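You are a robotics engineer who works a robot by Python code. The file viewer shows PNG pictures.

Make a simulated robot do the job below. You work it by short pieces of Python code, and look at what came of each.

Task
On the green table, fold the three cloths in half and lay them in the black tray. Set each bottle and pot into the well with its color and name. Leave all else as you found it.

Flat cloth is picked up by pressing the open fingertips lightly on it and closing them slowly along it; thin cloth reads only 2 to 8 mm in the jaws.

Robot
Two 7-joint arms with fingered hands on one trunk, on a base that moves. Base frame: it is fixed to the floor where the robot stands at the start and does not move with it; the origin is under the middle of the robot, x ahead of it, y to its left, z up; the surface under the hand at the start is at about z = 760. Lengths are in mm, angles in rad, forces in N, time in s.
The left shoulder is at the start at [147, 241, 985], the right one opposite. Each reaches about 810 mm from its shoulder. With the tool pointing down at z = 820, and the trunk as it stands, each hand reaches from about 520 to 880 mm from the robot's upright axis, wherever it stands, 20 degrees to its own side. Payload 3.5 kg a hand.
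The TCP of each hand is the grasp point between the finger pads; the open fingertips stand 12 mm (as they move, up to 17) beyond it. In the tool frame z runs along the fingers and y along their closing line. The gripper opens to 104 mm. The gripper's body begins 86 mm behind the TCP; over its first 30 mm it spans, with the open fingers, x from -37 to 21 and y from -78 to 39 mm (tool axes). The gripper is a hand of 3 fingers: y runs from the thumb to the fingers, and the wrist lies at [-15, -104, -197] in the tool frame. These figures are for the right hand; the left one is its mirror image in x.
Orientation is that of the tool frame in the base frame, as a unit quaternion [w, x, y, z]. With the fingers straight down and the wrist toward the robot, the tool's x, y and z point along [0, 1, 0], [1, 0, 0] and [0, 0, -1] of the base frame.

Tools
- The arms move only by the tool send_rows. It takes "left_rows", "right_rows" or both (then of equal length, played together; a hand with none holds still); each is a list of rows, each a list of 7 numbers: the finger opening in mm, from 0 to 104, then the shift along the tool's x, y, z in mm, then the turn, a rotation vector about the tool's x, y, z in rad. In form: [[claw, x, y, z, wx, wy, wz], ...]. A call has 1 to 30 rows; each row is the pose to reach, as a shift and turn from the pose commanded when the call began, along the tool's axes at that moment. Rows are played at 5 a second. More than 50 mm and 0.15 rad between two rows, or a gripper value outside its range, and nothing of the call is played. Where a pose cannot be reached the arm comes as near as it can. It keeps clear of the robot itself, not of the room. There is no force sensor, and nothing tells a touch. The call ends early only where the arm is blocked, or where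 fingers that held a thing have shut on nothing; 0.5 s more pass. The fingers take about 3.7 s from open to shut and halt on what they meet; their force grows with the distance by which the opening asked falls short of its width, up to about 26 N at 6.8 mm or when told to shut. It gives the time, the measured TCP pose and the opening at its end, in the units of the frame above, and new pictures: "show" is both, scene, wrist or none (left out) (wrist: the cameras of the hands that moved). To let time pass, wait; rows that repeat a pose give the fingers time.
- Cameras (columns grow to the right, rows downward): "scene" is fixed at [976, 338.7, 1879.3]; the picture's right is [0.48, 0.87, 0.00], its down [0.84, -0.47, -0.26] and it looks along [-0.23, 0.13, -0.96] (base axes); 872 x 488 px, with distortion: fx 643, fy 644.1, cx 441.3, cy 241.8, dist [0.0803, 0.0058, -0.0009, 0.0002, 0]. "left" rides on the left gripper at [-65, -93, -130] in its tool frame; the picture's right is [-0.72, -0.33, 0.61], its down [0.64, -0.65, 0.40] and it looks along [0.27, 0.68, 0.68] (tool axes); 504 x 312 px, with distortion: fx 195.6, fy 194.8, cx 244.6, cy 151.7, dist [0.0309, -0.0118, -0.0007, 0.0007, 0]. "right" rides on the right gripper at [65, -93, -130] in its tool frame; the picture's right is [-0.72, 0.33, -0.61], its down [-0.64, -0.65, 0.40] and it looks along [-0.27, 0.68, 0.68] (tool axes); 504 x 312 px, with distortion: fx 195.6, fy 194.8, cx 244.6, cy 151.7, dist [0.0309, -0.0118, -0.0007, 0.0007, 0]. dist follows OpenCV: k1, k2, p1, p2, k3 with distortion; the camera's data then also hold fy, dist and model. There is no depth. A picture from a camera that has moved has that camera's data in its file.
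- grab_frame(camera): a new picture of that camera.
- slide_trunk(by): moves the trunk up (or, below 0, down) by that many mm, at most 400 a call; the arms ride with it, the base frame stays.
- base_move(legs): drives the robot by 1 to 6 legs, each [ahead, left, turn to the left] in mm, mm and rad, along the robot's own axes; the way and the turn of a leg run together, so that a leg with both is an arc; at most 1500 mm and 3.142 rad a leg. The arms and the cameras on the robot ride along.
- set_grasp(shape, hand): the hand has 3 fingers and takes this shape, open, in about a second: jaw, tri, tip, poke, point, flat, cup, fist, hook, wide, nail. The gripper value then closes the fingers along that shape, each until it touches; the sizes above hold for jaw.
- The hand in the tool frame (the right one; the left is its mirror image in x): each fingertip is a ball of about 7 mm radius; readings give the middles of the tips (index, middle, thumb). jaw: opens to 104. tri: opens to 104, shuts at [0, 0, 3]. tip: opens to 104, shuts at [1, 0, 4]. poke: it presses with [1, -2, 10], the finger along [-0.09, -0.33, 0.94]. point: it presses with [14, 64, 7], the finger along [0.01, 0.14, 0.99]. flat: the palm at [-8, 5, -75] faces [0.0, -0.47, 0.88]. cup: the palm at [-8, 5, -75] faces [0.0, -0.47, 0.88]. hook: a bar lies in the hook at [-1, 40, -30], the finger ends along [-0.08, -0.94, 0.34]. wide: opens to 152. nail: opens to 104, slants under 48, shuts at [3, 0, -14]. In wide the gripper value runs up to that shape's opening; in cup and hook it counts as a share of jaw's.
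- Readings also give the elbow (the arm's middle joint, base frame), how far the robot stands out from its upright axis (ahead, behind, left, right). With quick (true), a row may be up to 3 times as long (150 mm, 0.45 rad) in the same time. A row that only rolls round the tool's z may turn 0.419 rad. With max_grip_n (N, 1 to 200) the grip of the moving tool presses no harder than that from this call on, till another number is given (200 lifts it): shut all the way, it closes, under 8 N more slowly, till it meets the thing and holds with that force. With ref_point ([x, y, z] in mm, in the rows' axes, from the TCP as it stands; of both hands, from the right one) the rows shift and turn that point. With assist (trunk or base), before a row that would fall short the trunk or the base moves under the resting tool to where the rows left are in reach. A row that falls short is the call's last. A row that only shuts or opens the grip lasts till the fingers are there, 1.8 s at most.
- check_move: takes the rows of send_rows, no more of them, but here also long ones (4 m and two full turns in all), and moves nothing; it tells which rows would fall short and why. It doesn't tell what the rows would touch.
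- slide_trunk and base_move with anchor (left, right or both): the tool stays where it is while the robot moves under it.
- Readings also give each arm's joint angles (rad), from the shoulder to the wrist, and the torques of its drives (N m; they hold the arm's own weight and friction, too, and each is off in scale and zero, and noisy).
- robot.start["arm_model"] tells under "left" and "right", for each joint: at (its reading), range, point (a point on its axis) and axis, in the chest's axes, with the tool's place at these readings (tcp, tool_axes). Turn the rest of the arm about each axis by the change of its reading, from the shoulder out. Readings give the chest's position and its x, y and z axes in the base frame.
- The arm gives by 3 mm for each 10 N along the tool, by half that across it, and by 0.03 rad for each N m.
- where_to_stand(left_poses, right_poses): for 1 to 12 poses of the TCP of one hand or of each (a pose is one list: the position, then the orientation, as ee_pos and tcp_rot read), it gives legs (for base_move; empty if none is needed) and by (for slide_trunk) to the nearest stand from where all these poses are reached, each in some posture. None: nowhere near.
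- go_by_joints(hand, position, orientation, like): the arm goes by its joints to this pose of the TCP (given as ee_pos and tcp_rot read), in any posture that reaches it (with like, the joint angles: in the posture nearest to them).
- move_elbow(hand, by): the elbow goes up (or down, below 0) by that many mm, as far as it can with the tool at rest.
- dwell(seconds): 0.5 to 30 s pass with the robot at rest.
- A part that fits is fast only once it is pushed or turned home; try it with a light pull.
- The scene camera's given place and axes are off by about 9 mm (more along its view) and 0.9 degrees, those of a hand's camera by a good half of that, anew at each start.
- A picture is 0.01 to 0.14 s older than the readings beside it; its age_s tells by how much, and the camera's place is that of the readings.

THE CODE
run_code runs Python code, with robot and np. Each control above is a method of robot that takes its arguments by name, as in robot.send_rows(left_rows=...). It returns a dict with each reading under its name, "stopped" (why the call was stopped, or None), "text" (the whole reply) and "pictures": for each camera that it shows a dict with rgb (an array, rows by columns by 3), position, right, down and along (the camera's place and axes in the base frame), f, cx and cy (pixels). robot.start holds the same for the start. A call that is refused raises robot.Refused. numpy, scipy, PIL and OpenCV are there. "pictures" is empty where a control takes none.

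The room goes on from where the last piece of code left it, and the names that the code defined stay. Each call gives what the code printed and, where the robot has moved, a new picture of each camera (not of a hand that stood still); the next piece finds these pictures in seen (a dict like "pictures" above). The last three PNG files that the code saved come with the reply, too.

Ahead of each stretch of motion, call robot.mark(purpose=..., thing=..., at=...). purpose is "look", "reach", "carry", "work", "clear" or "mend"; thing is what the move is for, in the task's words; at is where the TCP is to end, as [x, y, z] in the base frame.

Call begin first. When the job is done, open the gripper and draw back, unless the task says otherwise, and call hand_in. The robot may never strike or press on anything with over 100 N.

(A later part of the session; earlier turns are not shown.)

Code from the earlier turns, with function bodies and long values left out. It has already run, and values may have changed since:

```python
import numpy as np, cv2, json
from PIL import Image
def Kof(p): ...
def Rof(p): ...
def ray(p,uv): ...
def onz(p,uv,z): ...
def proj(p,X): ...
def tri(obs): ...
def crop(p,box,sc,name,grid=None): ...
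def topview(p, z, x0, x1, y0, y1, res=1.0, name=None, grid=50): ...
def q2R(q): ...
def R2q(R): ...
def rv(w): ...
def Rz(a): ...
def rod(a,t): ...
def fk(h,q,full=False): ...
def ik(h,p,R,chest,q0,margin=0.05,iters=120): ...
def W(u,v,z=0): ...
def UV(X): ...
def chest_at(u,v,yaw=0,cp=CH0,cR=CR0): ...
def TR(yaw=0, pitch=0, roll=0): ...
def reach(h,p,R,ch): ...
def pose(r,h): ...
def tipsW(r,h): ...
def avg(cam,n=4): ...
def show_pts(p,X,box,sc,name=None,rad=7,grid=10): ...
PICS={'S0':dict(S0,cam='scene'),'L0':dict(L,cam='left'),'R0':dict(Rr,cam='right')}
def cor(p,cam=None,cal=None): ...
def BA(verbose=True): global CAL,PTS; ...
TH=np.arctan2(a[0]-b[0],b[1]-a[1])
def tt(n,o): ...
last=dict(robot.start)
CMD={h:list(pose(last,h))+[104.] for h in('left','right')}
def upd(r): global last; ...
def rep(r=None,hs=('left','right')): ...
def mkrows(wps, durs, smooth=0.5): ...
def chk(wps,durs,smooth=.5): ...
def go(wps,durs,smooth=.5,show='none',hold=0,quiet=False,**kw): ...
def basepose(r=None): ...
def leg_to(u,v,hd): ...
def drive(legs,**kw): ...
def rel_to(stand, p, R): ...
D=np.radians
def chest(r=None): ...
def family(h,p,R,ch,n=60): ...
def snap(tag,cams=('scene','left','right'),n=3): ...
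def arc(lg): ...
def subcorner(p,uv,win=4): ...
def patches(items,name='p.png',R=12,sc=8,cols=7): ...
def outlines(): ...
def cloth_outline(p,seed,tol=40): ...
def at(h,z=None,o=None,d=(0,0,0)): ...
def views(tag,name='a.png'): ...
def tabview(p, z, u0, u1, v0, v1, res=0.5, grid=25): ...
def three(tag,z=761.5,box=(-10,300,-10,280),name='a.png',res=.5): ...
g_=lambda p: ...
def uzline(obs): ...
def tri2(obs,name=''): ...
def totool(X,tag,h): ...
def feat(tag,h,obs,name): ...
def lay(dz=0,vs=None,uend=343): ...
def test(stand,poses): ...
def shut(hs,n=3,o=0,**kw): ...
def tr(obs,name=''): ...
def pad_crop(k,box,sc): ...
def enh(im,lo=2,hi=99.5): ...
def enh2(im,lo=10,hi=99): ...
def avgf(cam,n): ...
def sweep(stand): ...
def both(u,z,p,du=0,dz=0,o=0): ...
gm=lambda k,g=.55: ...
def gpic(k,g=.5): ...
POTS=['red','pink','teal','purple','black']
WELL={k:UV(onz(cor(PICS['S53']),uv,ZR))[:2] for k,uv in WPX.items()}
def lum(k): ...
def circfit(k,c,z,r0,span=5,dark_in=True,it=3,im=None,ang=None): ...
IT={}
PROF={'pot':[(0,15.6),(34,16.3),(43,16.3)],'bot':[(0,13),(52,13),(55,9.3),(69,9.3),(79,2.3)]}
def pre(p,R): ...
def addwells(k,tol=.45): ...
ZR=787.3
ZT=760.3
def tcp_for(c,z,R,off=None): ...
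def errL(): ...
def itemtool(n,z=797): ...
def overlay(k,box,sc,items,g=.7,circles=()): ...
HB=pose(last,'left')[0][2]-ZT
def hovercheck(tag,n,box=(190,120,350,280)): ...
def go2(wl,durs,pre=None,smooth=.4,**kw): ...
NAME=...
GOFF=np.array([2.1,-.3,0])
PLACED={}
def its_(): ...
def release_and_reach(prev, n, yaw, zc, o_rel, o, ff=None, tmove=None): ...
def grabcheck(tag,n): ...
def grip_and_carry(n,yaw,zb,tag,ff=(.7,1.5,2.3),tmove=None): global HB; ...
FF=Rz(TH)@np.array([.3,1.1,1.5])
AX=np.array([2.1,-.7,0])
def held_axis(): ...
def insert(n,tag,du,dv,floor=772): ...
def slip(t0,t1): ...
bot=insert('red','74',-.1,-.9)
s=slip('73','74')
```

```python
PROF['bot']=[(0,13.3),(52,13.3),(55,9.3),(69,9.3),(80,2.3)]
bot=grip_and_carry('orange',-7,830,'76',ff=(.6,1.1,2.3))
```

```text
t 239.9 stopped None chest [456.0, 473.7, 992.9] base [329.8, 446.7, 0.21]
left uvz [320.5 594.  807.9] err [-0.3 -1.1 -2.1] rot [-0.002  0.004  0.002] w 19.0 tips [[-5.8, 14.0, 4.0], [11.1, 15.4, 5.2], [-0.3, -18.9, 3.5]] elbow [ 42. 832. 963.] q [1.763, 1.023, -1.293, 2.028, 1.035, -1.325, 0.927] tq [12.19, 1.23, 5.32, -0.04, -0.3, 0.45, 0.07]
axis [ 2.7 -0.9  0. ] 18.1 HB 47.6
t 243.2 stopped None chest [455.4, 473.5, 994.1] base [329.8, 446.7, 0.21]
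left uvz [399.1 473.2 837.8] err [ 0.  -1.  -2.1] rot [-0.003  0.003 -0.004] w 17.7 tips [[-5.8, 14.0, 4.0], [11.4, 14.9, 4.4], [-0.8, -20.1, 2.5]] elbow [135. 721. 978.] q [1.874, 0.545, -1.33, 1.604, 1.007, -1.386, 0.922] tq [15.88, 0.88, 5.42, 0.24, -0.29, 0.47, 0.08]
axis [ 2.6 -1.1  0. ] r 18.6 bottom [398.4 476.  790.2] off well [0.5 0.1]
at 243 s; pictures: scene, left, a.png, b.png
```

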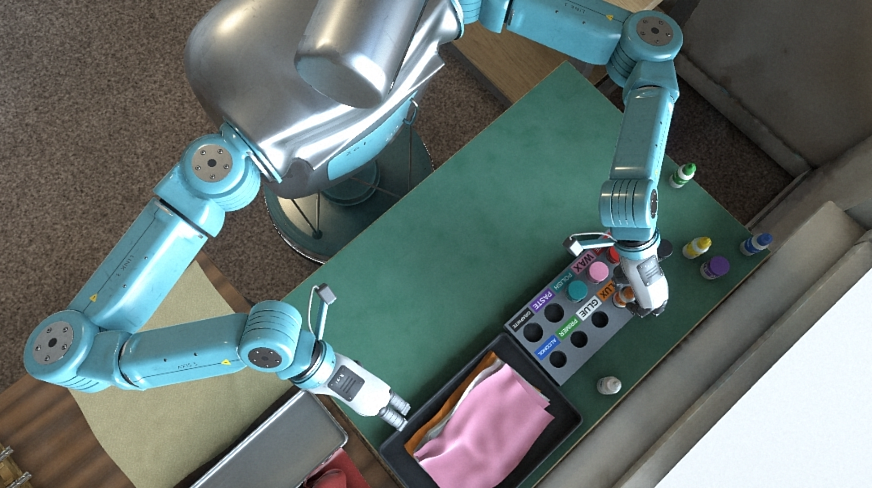

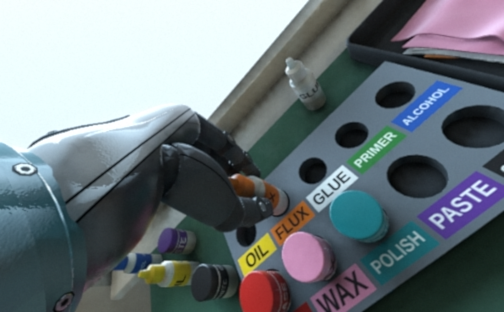

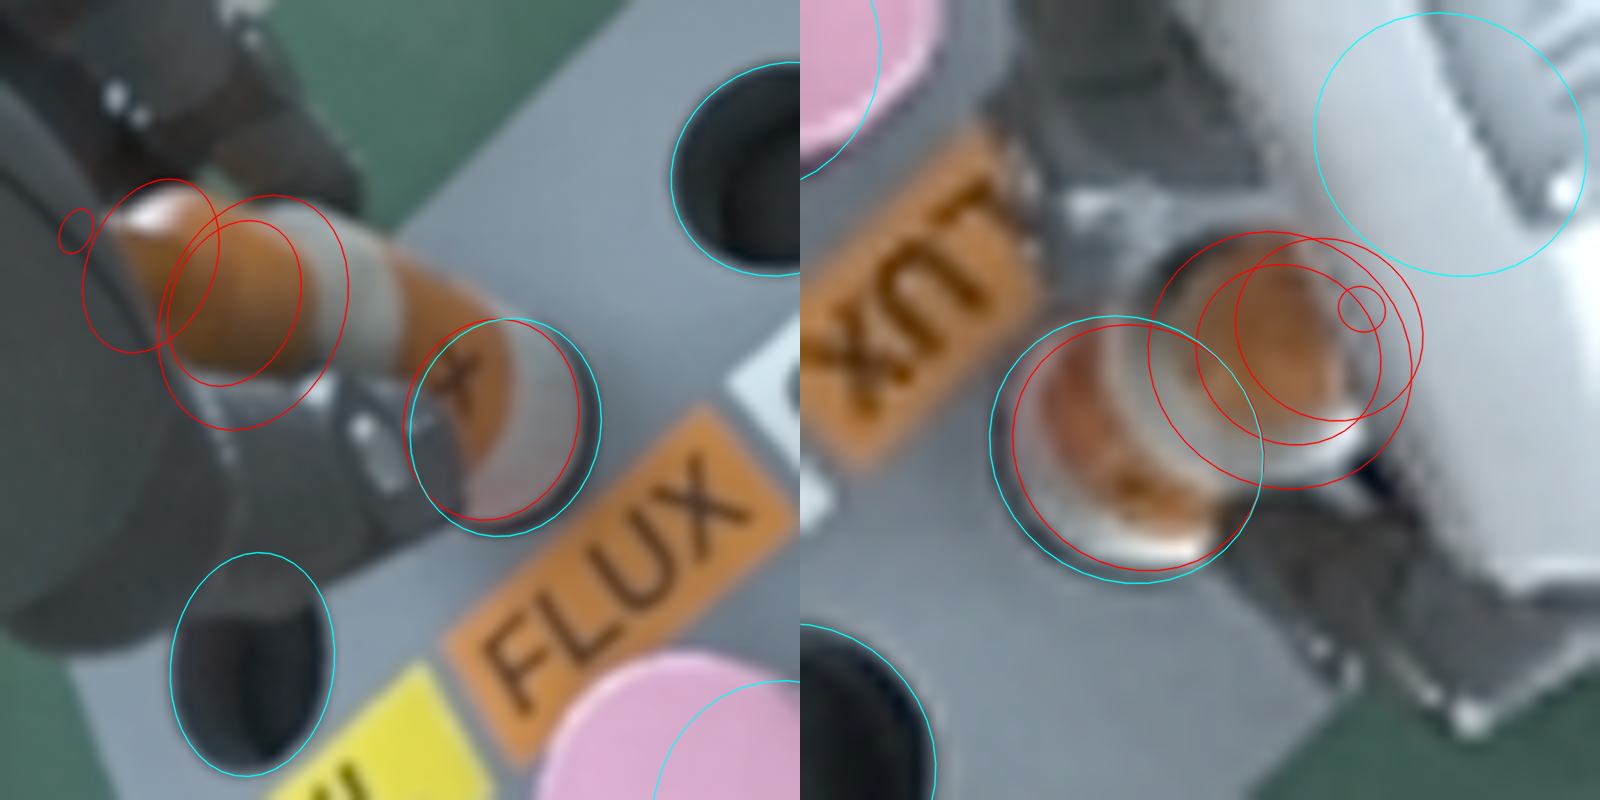

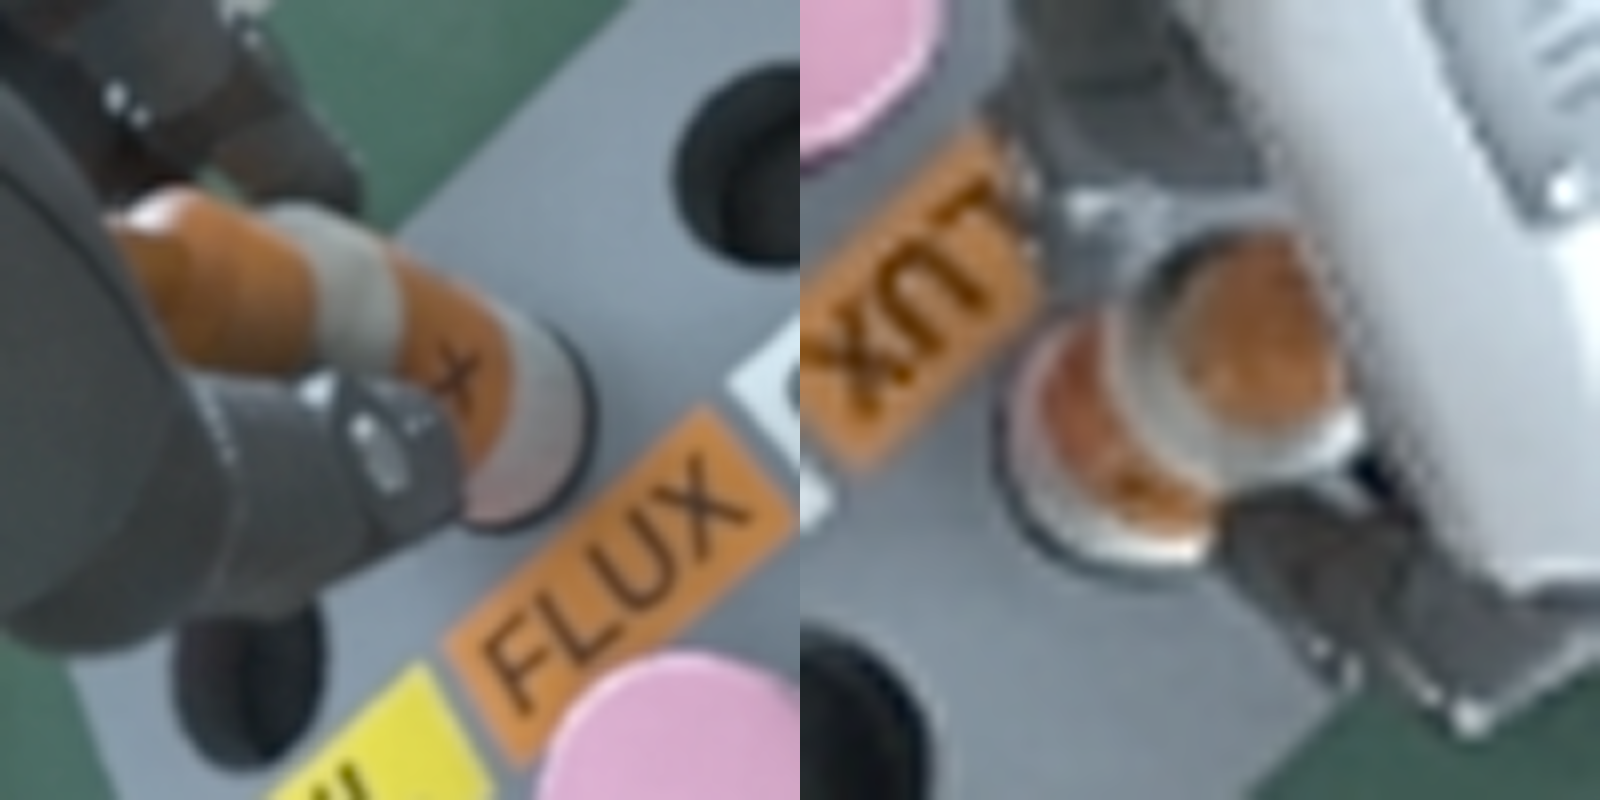

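```python
bot=insert('orange','77',0,0);s=slip('76','77');print('slip',s)
b,a=basepose();st=(UV(b)[0],UV(b)[1],a-TH);ch=chest_at(*st)
for y in (-60,-55,50):
  for z in (808,880):
    q,e,a_,pts=reach('left',W(422,640,z),TR(D(y),0),ch);print(y,z,int(e+300*a_),UV(pts[3]).round(),np.round(q,2))
```

```text
t 245.0 stopped None chest [455.3, 473.5, 994.1] base [329.8, 446.7, 0.21]
left uvz [398.7 473.6 819.4] err [-0.3 -0.6 -1.1] rot [-0.004  0.004 -0.004] w 19.0 tips [[-5.8, 14.0, 4.0], [11.4, 14.9, 4.4], [-0.2, -20.1, 3.2]] elbow [134. 724. 968.] q [1.838, 0.552, -1.34, 1.614, 0.974, -1.36, 0.935] tq [14.5, -0.37, 4.49, 0.06, -0.18, 0.34, 0.0]
axis [ 2.6 -1.1  0. ] r 18.5 bottom [398.2 476.4 771.8] off well [0.3 0.6]
slip [-1  1]
-60 808 0 [108. 767. 964.] [ 1.81  0.72 -1.2   0.96  1.81 -1.31 -0.86]
-60 880 0 [115. 757. 997.] [ 1.94  0.68 -1.16  0.89  1.79 -1.45 -0.82]
-55 808 0 [101. 776. 962.] [ 1.8   0.75 -1.21  1.04  1.77 -1.26 -0.74]
-55 880 0 [109. 766. 994.] [ 1.93  0.71 -1.16  0.98  1.75 -1.4  -0.7 ]
50 808 0 [125. 739. 960.] [ 1.81  0.61 -1.3   1.4   0.78 -1.75  1.51]
50 880 0 [130. 732. 995.] [ 1.94  0.58 -1.26  1.35  0.83 -1.85  1.43]
at 245 s; pictures: scene, left, a.png, b.png
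```

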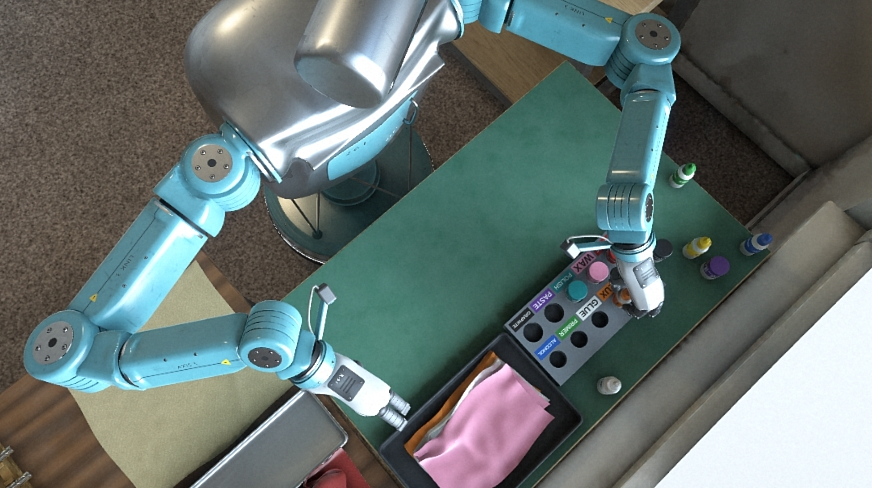

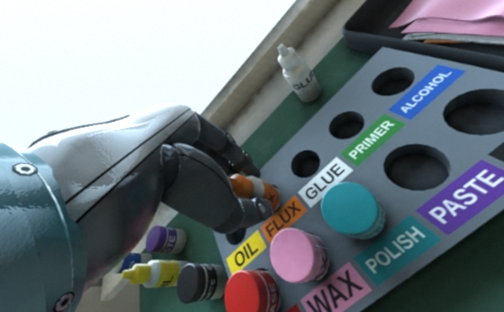

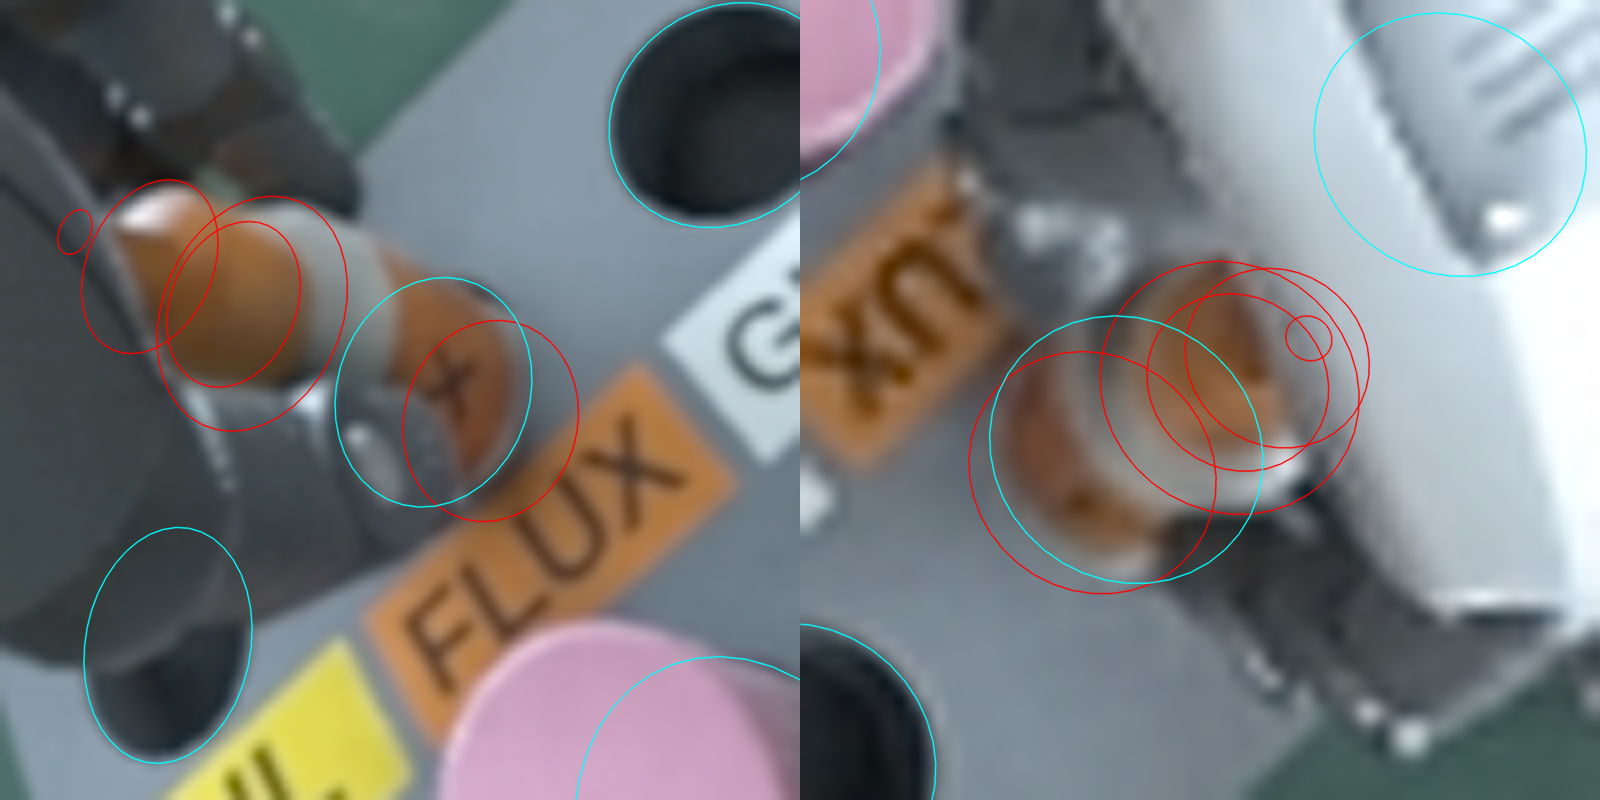

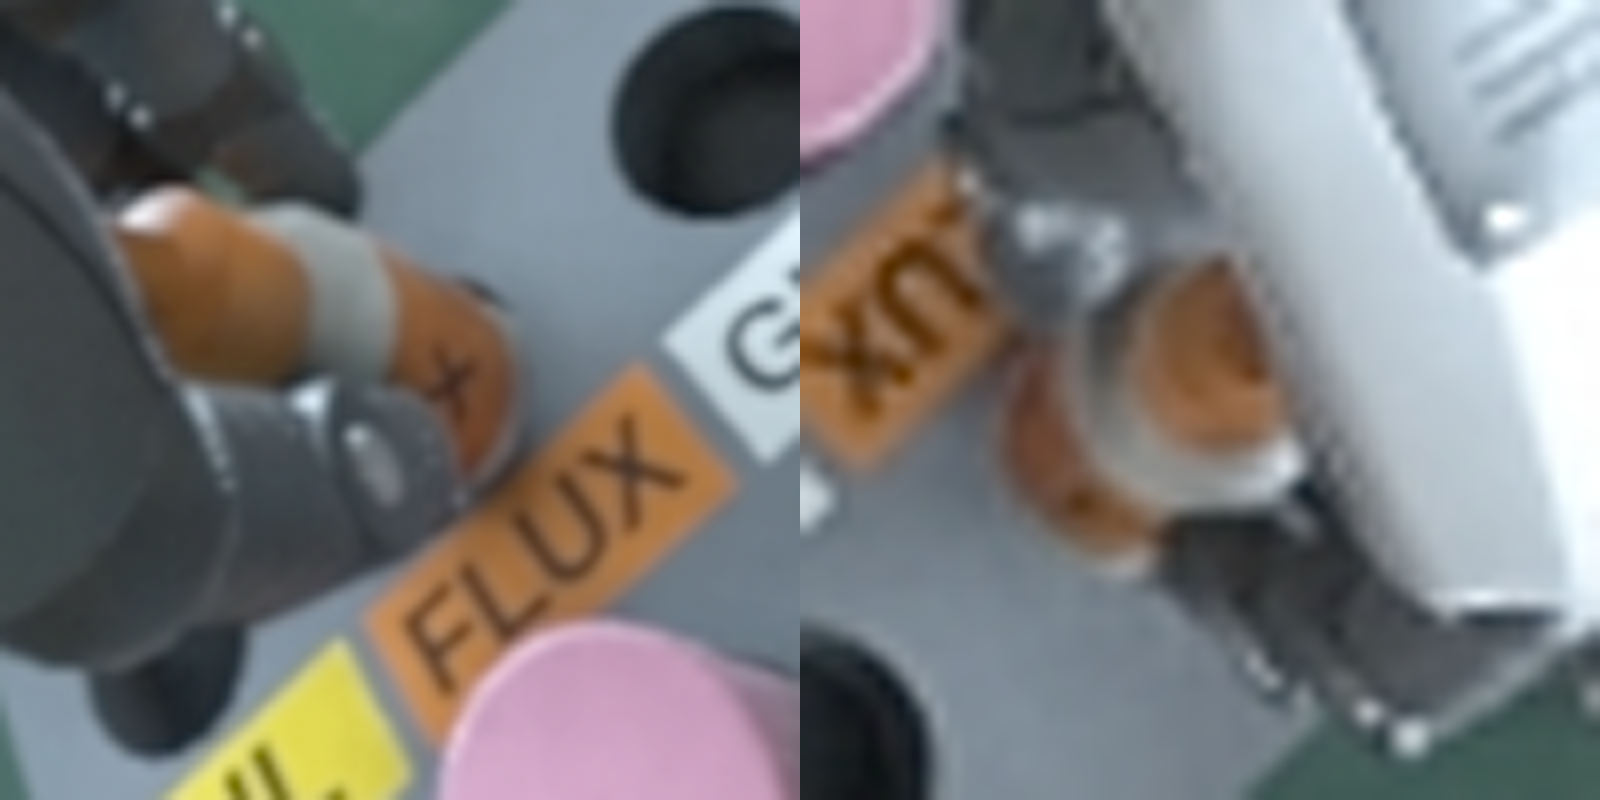

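```python
def release_and_reach(prev,n,yaw,zc,o_rel,o,ff=None,tmove=None):
    Rg=TR(D(yaw),0);zg=801.3 if n in POTS else 808.5
    pg=tcp_for(IT[n],zg,Rg)+(FF if ff is None else Rz(TH)@np.array(ff));p0,R0,_=CMD['left']
    robot.mark(purpose='clear',thing=NAME[prev],at=[p0[0],p0[1],zc])
    r=robot.send_rows(left_rows=[[o_rel,0,0,0,0,0,0]],show='none');upd(r);CMD['left'][2]=o_rel
    IT[prev]=np.r_[WELL[prev],0];PLACED[prev]=772
    robot.mark(purpose='reach',thing=NAME[n],at=pg.tolist())
    d=np.linalg.norm((pg-p0)[:2]);tm=tmove or max(.6,d/170)
    return go2([(np.r_[p0[:2],zc],R0,o_rel),(np.r_[pg[:2],zc],Rg,o),(np.r_[pg[:2],zg+22],Rg,o),(pg,Rg,o)],[max(.4,(zc-p0[2])/100),tm,max(.2,(zc-zg-22)/90),.45])
r=release_and_reach('orange','yellow',-58,882,36,39,tmove=1.4)
grabcheck('78','yellow')
```

```text
t 250.3 stopped None chest [455.6, 473.6, 993.8] base [329.8, 446.7, 0.21]
left uvz [420.8 638.6 808.1] err [-0.4 -0.9 -1.9] rot [ 0.003  0.003 -0.002] w 37.7 tips [[-5.2, 25.9, 4.0], [10.6, 26.2, 4.2], [-0.2, -26.3, 2.9]] elbow [105. 767. 953.] q [1.744, 0.716, -1.084, 1.012, 1.702, -1.33, -0.794] tq [15.79, 1.55, 4.06, 1.72, 0.56, 0.45, 0.07]
[ 2.   0.  11.1]
at 250 s; pictures: scene, left, a.png
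```

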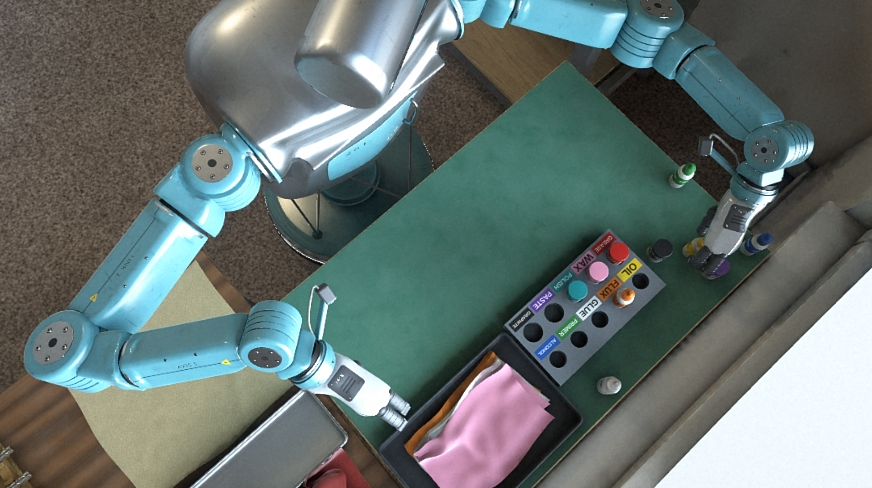

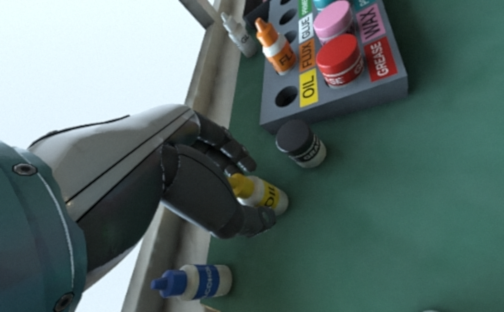

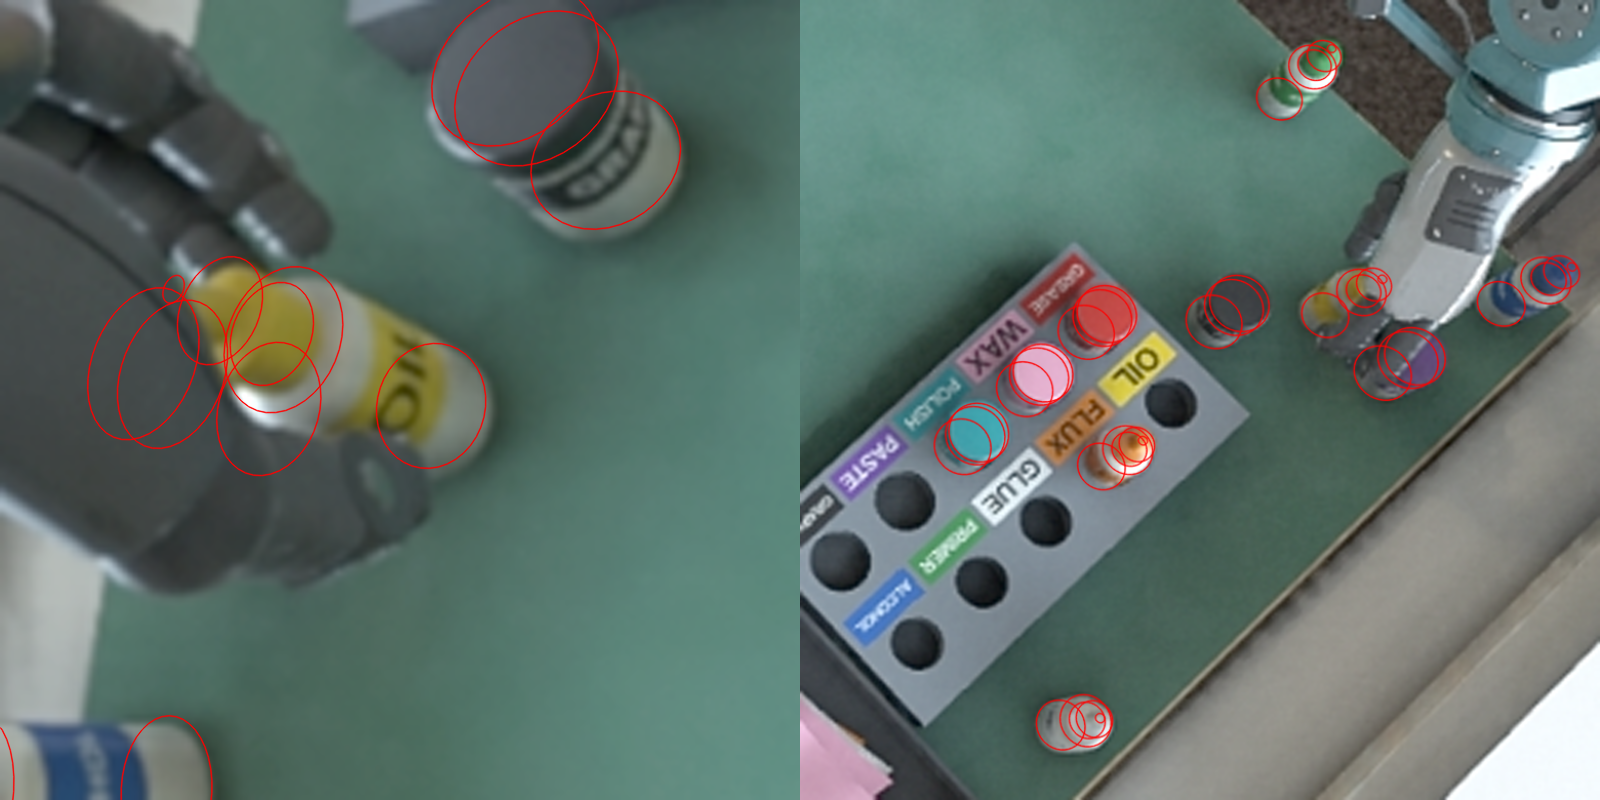

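```python
def grip_and_carry(n,yaw,zb,tag,ff=(.6,1.1,2.3),tmove=None,nudge=(0,0)):
    global HB
    rows=[[0,nudge[0],nudge[1],0,0,0,0]]
    if any(nudge): rows=[[CMD['left'][2],nudge[0],nudge[1],0,0,0,0]]+rows
    r=robot.send_rows(left_rows=rows,show='none',max_grip_n=10);upd(r);rep(r,['left'])
    CMD['left'][2]=0;CMD['left'][0]=CMD['left'][0]+CMD['left'][1]@np.r_[nudge,0]
    off,rr=held_axis();HB=pose(last,'left')[0][2]-ZT;print('axis',off.round(1),round(rr,1),'HB',round(HB,1))
    lo,hi=(20,23) if n in POTS else (17,20.5)
    if r['stopped'] or not(lo<rr<hi) or np.linalg.norm(off[:2]-GOFF[:2])>3: 
        snap(tag,('left','scene'));print('grip looks odd');return
    Rp=TR(D(yaw),0);pw=tcp_for(WELL[n],ZR+2.7+HB,Rp,off)+Rz(TH)@np.array(ff)
    robot.mark(purpose='carry',thing=NAME[n],at=(pw-[0,0,20]).tolist())
    p0,R0,_=CMD['left'];zc=zb+HB+2;d=np.linalg.norm((pw-p0)[:2]);tm=tmove or max(.7,d/160)
    w=[(np.r_[p0[:2],zc],R0,0),(np.r_[pw[:2],zc],Rp,0)];T=[max(.5,(zc-p0[2])/90),tm]
    if zc-pw[2]>22: w.append((pw+[0,0,14],Rp,0));T.append((zc-pw[2]-14)/90)
    w.append((pw,Rp,0));T.append(.4)
    go2(w,T)
    return hovercheck(tag,n)
bot=grip_and_carry('yellow',-7,828,'79',tmove=1.35,nudge=(0,-1.3))
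```

```text
t 252.0 stopped None chest [455.6, 473.6, 993.8] base [329.8, 446.7, 0.21]
left uvz [420.  639.2 807.9] err [-1.2 -0.3 -2.1] rot [0.003 0.003 0.   ] w 20.0 tips [[-5.5, 15.1, 4.0], [11.4, 16.4, 4.4], [-0.7, -18.8, 3.1]] elbow [105. 769. 953.] q [1.742, 0.719, -1.084, 1.016, 1.702, -1.33, -0.792] tq [16.46, 1.59, 4.0, 1.36, 0.58, 0.4, 0.04]
axis [ 2.7 -0.7  0. ] 18.6 HB 47.6
t 255.7 stopped None chest [455.5, 473.6, 994.0] base [329.8, 446.7, 0.21]
left uvz [398.5 522.9 837.6] err [-0.4 -1.2 -2.3] rot [-0.006 -0.     0.002] w 18.7 tips [[-5.5, 15.1, 4.0], [11.4, 16.4, 4.4], [-0.7, -18.8, 3.1]] elbow [115. 756. 977.] q [1.868, 0.679, -1.321, 1.644, 1.056, -1.335, 0.836] tq [15.73, -0.05, 5.29, 0.32, -0.29, 0.45, 0.07]
axis [ 2.7 -0.7  0. ] r 18.6 bottom [398.4 525.7 790. ] off well [ 0.5 -0.2]
at 256 s; pictures: scene, left, a.png, b.png
```

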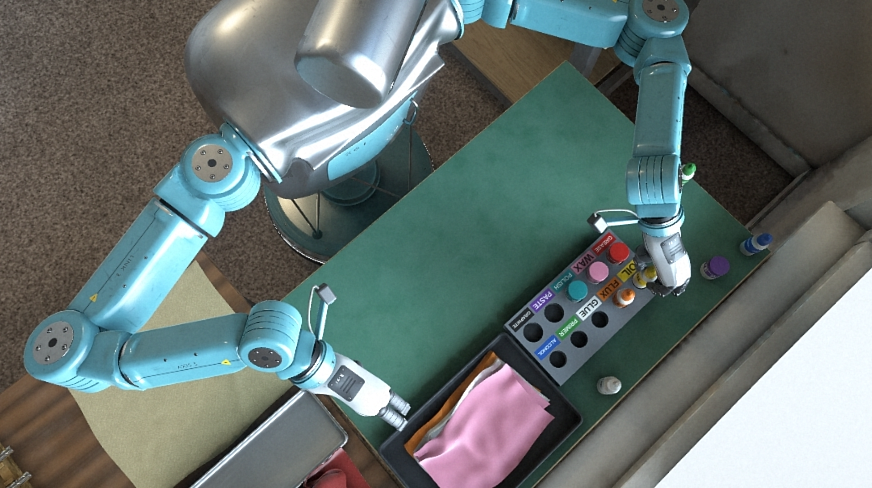

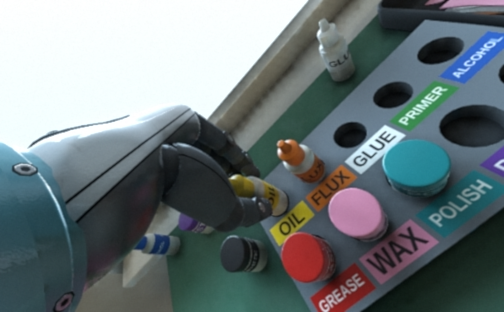

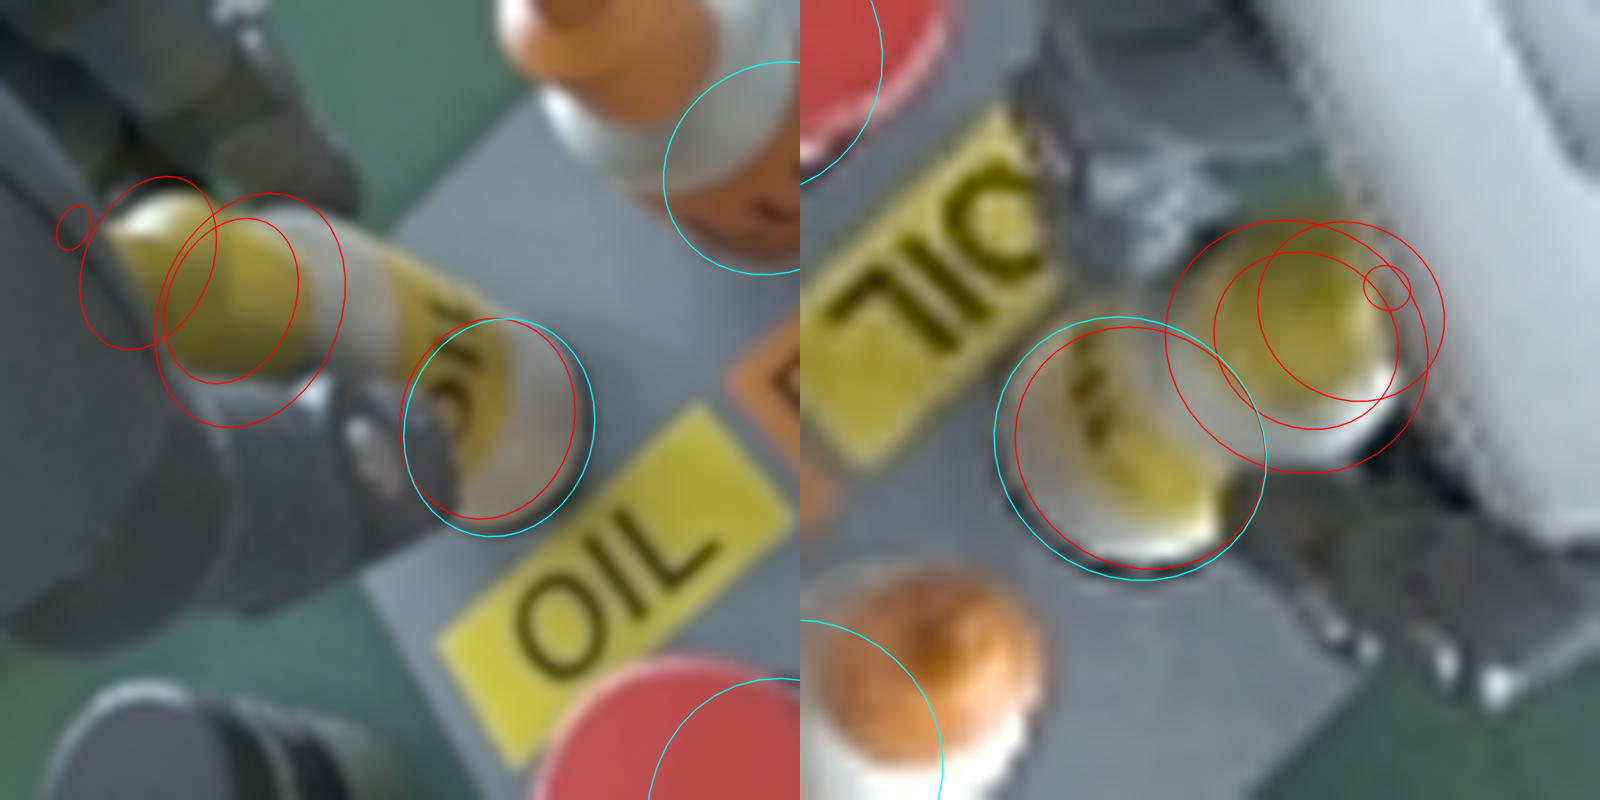

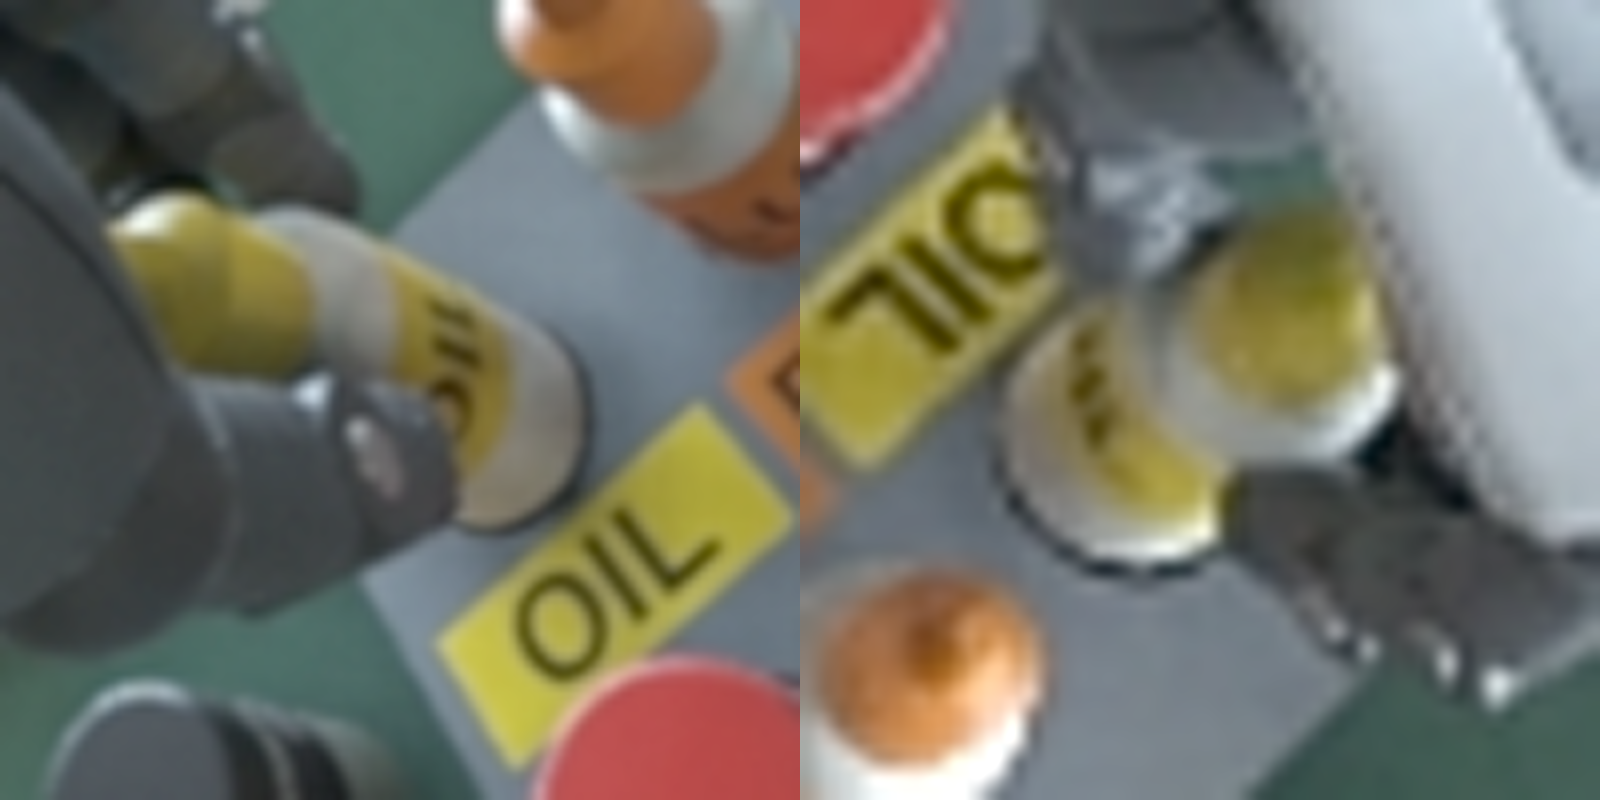

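```python
IT['black']=np.array([382.7,590.1,803.4])
bot=insert('yellow','80',.3,.3);s=slip('79','80');print('slip',s)
if bot[2]<773.8 and np.abs(s).max()<=1:
    r=release_and_reach('yellow','black',-2,878,36,45)
    grabcheck('81','black')
```

```text
t 257.6 stopped None chest [455.4, 473.5, 994.0] base [329.8, 446.7, 0.21]
left uvz [399.2 523.2 820. ] err [ 0.  -1.3 -0.7] rot [-0.006 -0.     0.002] w 19.5 tips [[-6.4, 14.7, 2.9], [11.4, 16.4, 4.4], [0.0, -19.6, 2.6]] elbow [113. 758. 968.] q [1.833, 0.682, -1.33, 1.649, 1.026, -1.307, 0.845] tq [13.92, -0.02, 4.7, -0.09, -0.2, 0.37, 0.03]
axis [ 2.7 -0.8  0. ] r 19.0 bottom [399.  525.9 772.4] off well [1.1 0.1]
slip [0 0]
t 261.9 stopped None chest [455.5, 473.6, 993.8] base [329.8, 446.7, 0.21]
left uvz [382.8 587.8 801.1] err [-0.5 -1.3 -1.7] rot [-0.003  0.003  0.002] w 42.6 tips [[-6.0, 29.0, 3.3], [10.1, 29.0, 3.8], [0.6, -30.6, 3.0]] elbow [ 80. 800. 962.] q [1.791, 0.86, -1.339, 1.752, 1.009, -1.276, 0.878] tq [13.7, 1.35, 5.24, 0.59, -0.33, 0.48, 0.1]
[ 2.2 -0.2  4.1]
at 262 s; pictures: scene, left, b.png, a.png
```

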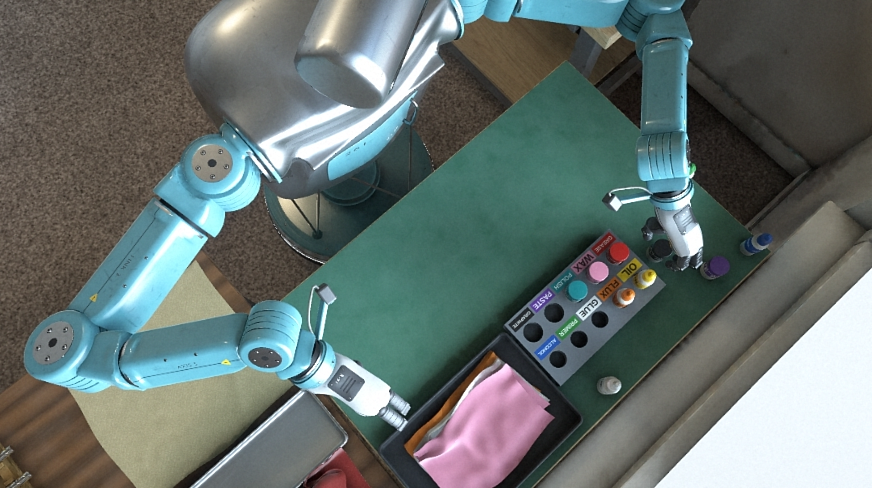

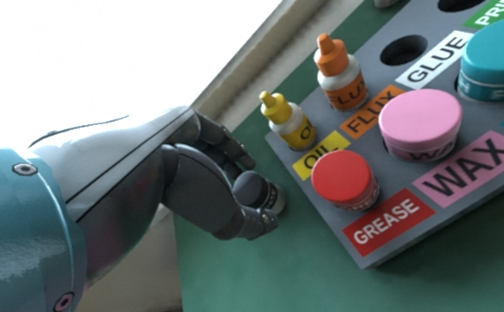

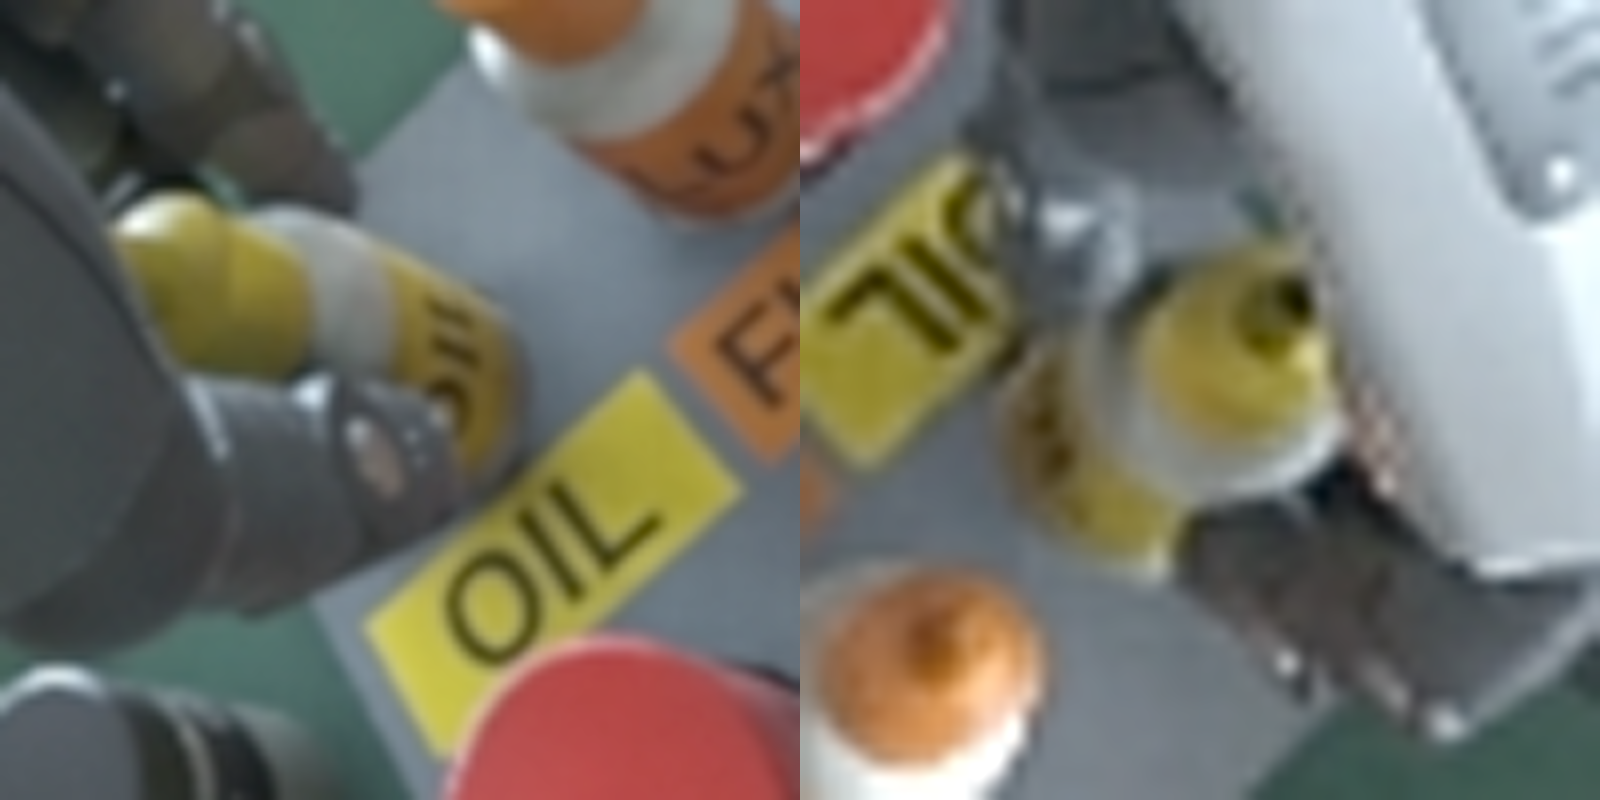

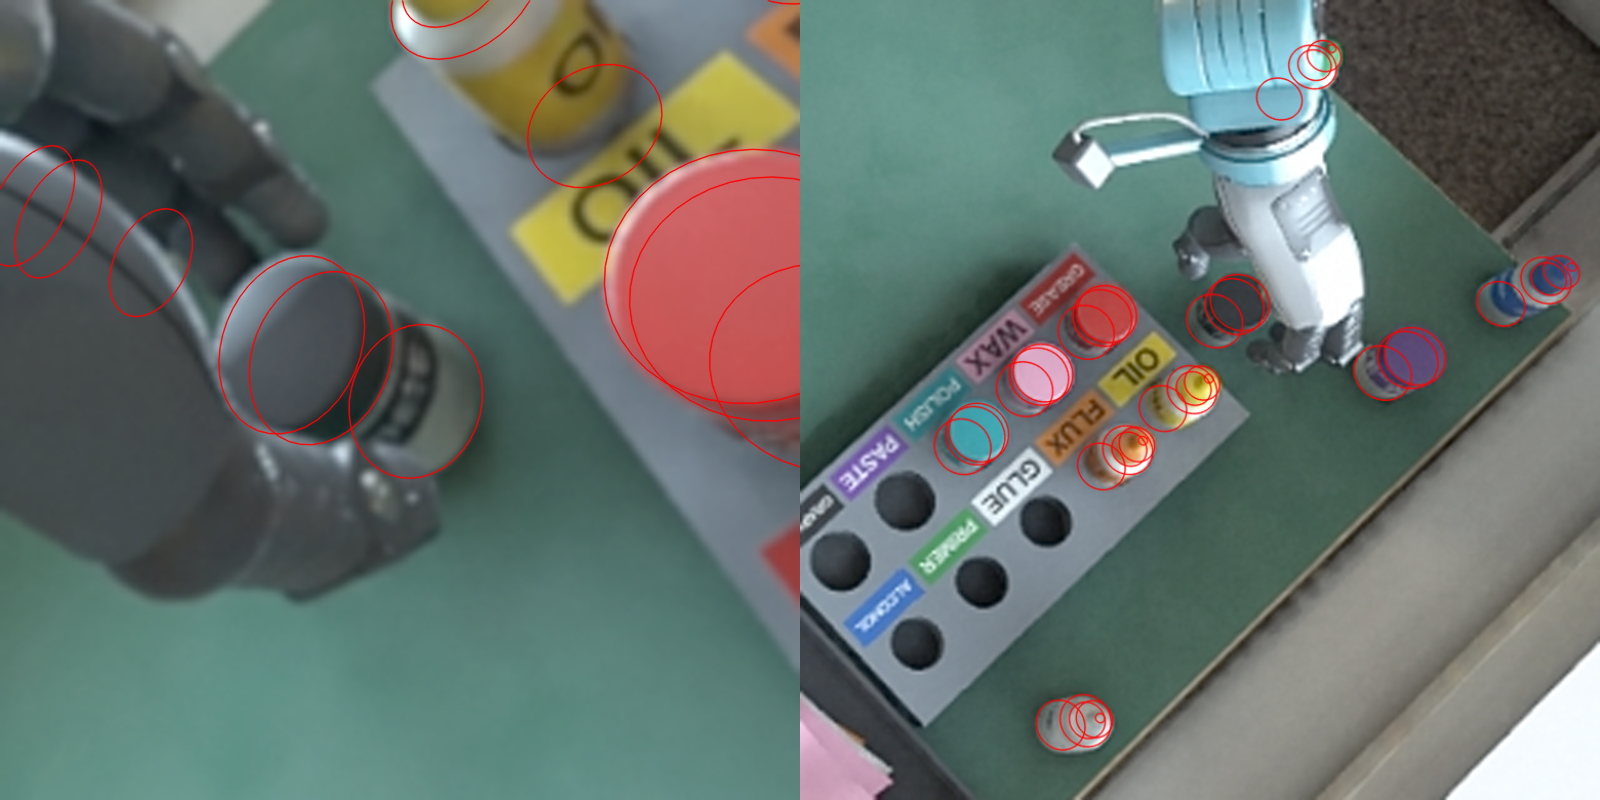

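```python
bot=grip_and_carry('black',-9,866,'82')
```

```text
t 263.5 stopped None chest [455.6, 473.6, 993.8] base [329.8, 446.7, 0.21]
left uvz [382.8 587.8 801.1] err [-0.5 -1.3 -1.7] rot [-0.003  0.003  0.002] w 23.9 tips [[-5.8, 17.1, 3.6], [11.3, 20.1, 3.8], [1.1, -22.0, 3.2]] elbow [ 80. 800. 962.] q [1.791, 0.86, -1.339, 1.752, 1.009, -1.276, 0.878] tq [14.3, 0.99, 5.29, 0.26, -0.28, 0.47, 0.04]
axis [ 3.3 -0.8  0. ] 21.7 HB 40.8
t 268.4 stopped None chest [455.7, 473.6, 993.6] base [329.8, 446.7, 0.21]
left uvz [338.8 322.  830.6] err [ 0.1 -1.4 -2.5] rot [-0.003  0.006 -0.005] w 23.9 tips [[-5.8, 17.1, 3.6], [11.3, 20.1, 3.8], [0.3, -22.1, 2.5]] elbow [165. 619. 987.] q [1.922, 0.194, -1.421, 1.606, 0.948, -1.506, 1.229] tq [15.69, 0.54, 5.25, 0.11, -0.39, 0.28, 0.01]
axis [ 3.3 -0.8  0. ] r 21.8 bottom [338.7 325.7 789.8] off well [ 0.8 -0.1]
at 268 s; pictures: scene, left, a.png, b.png
```

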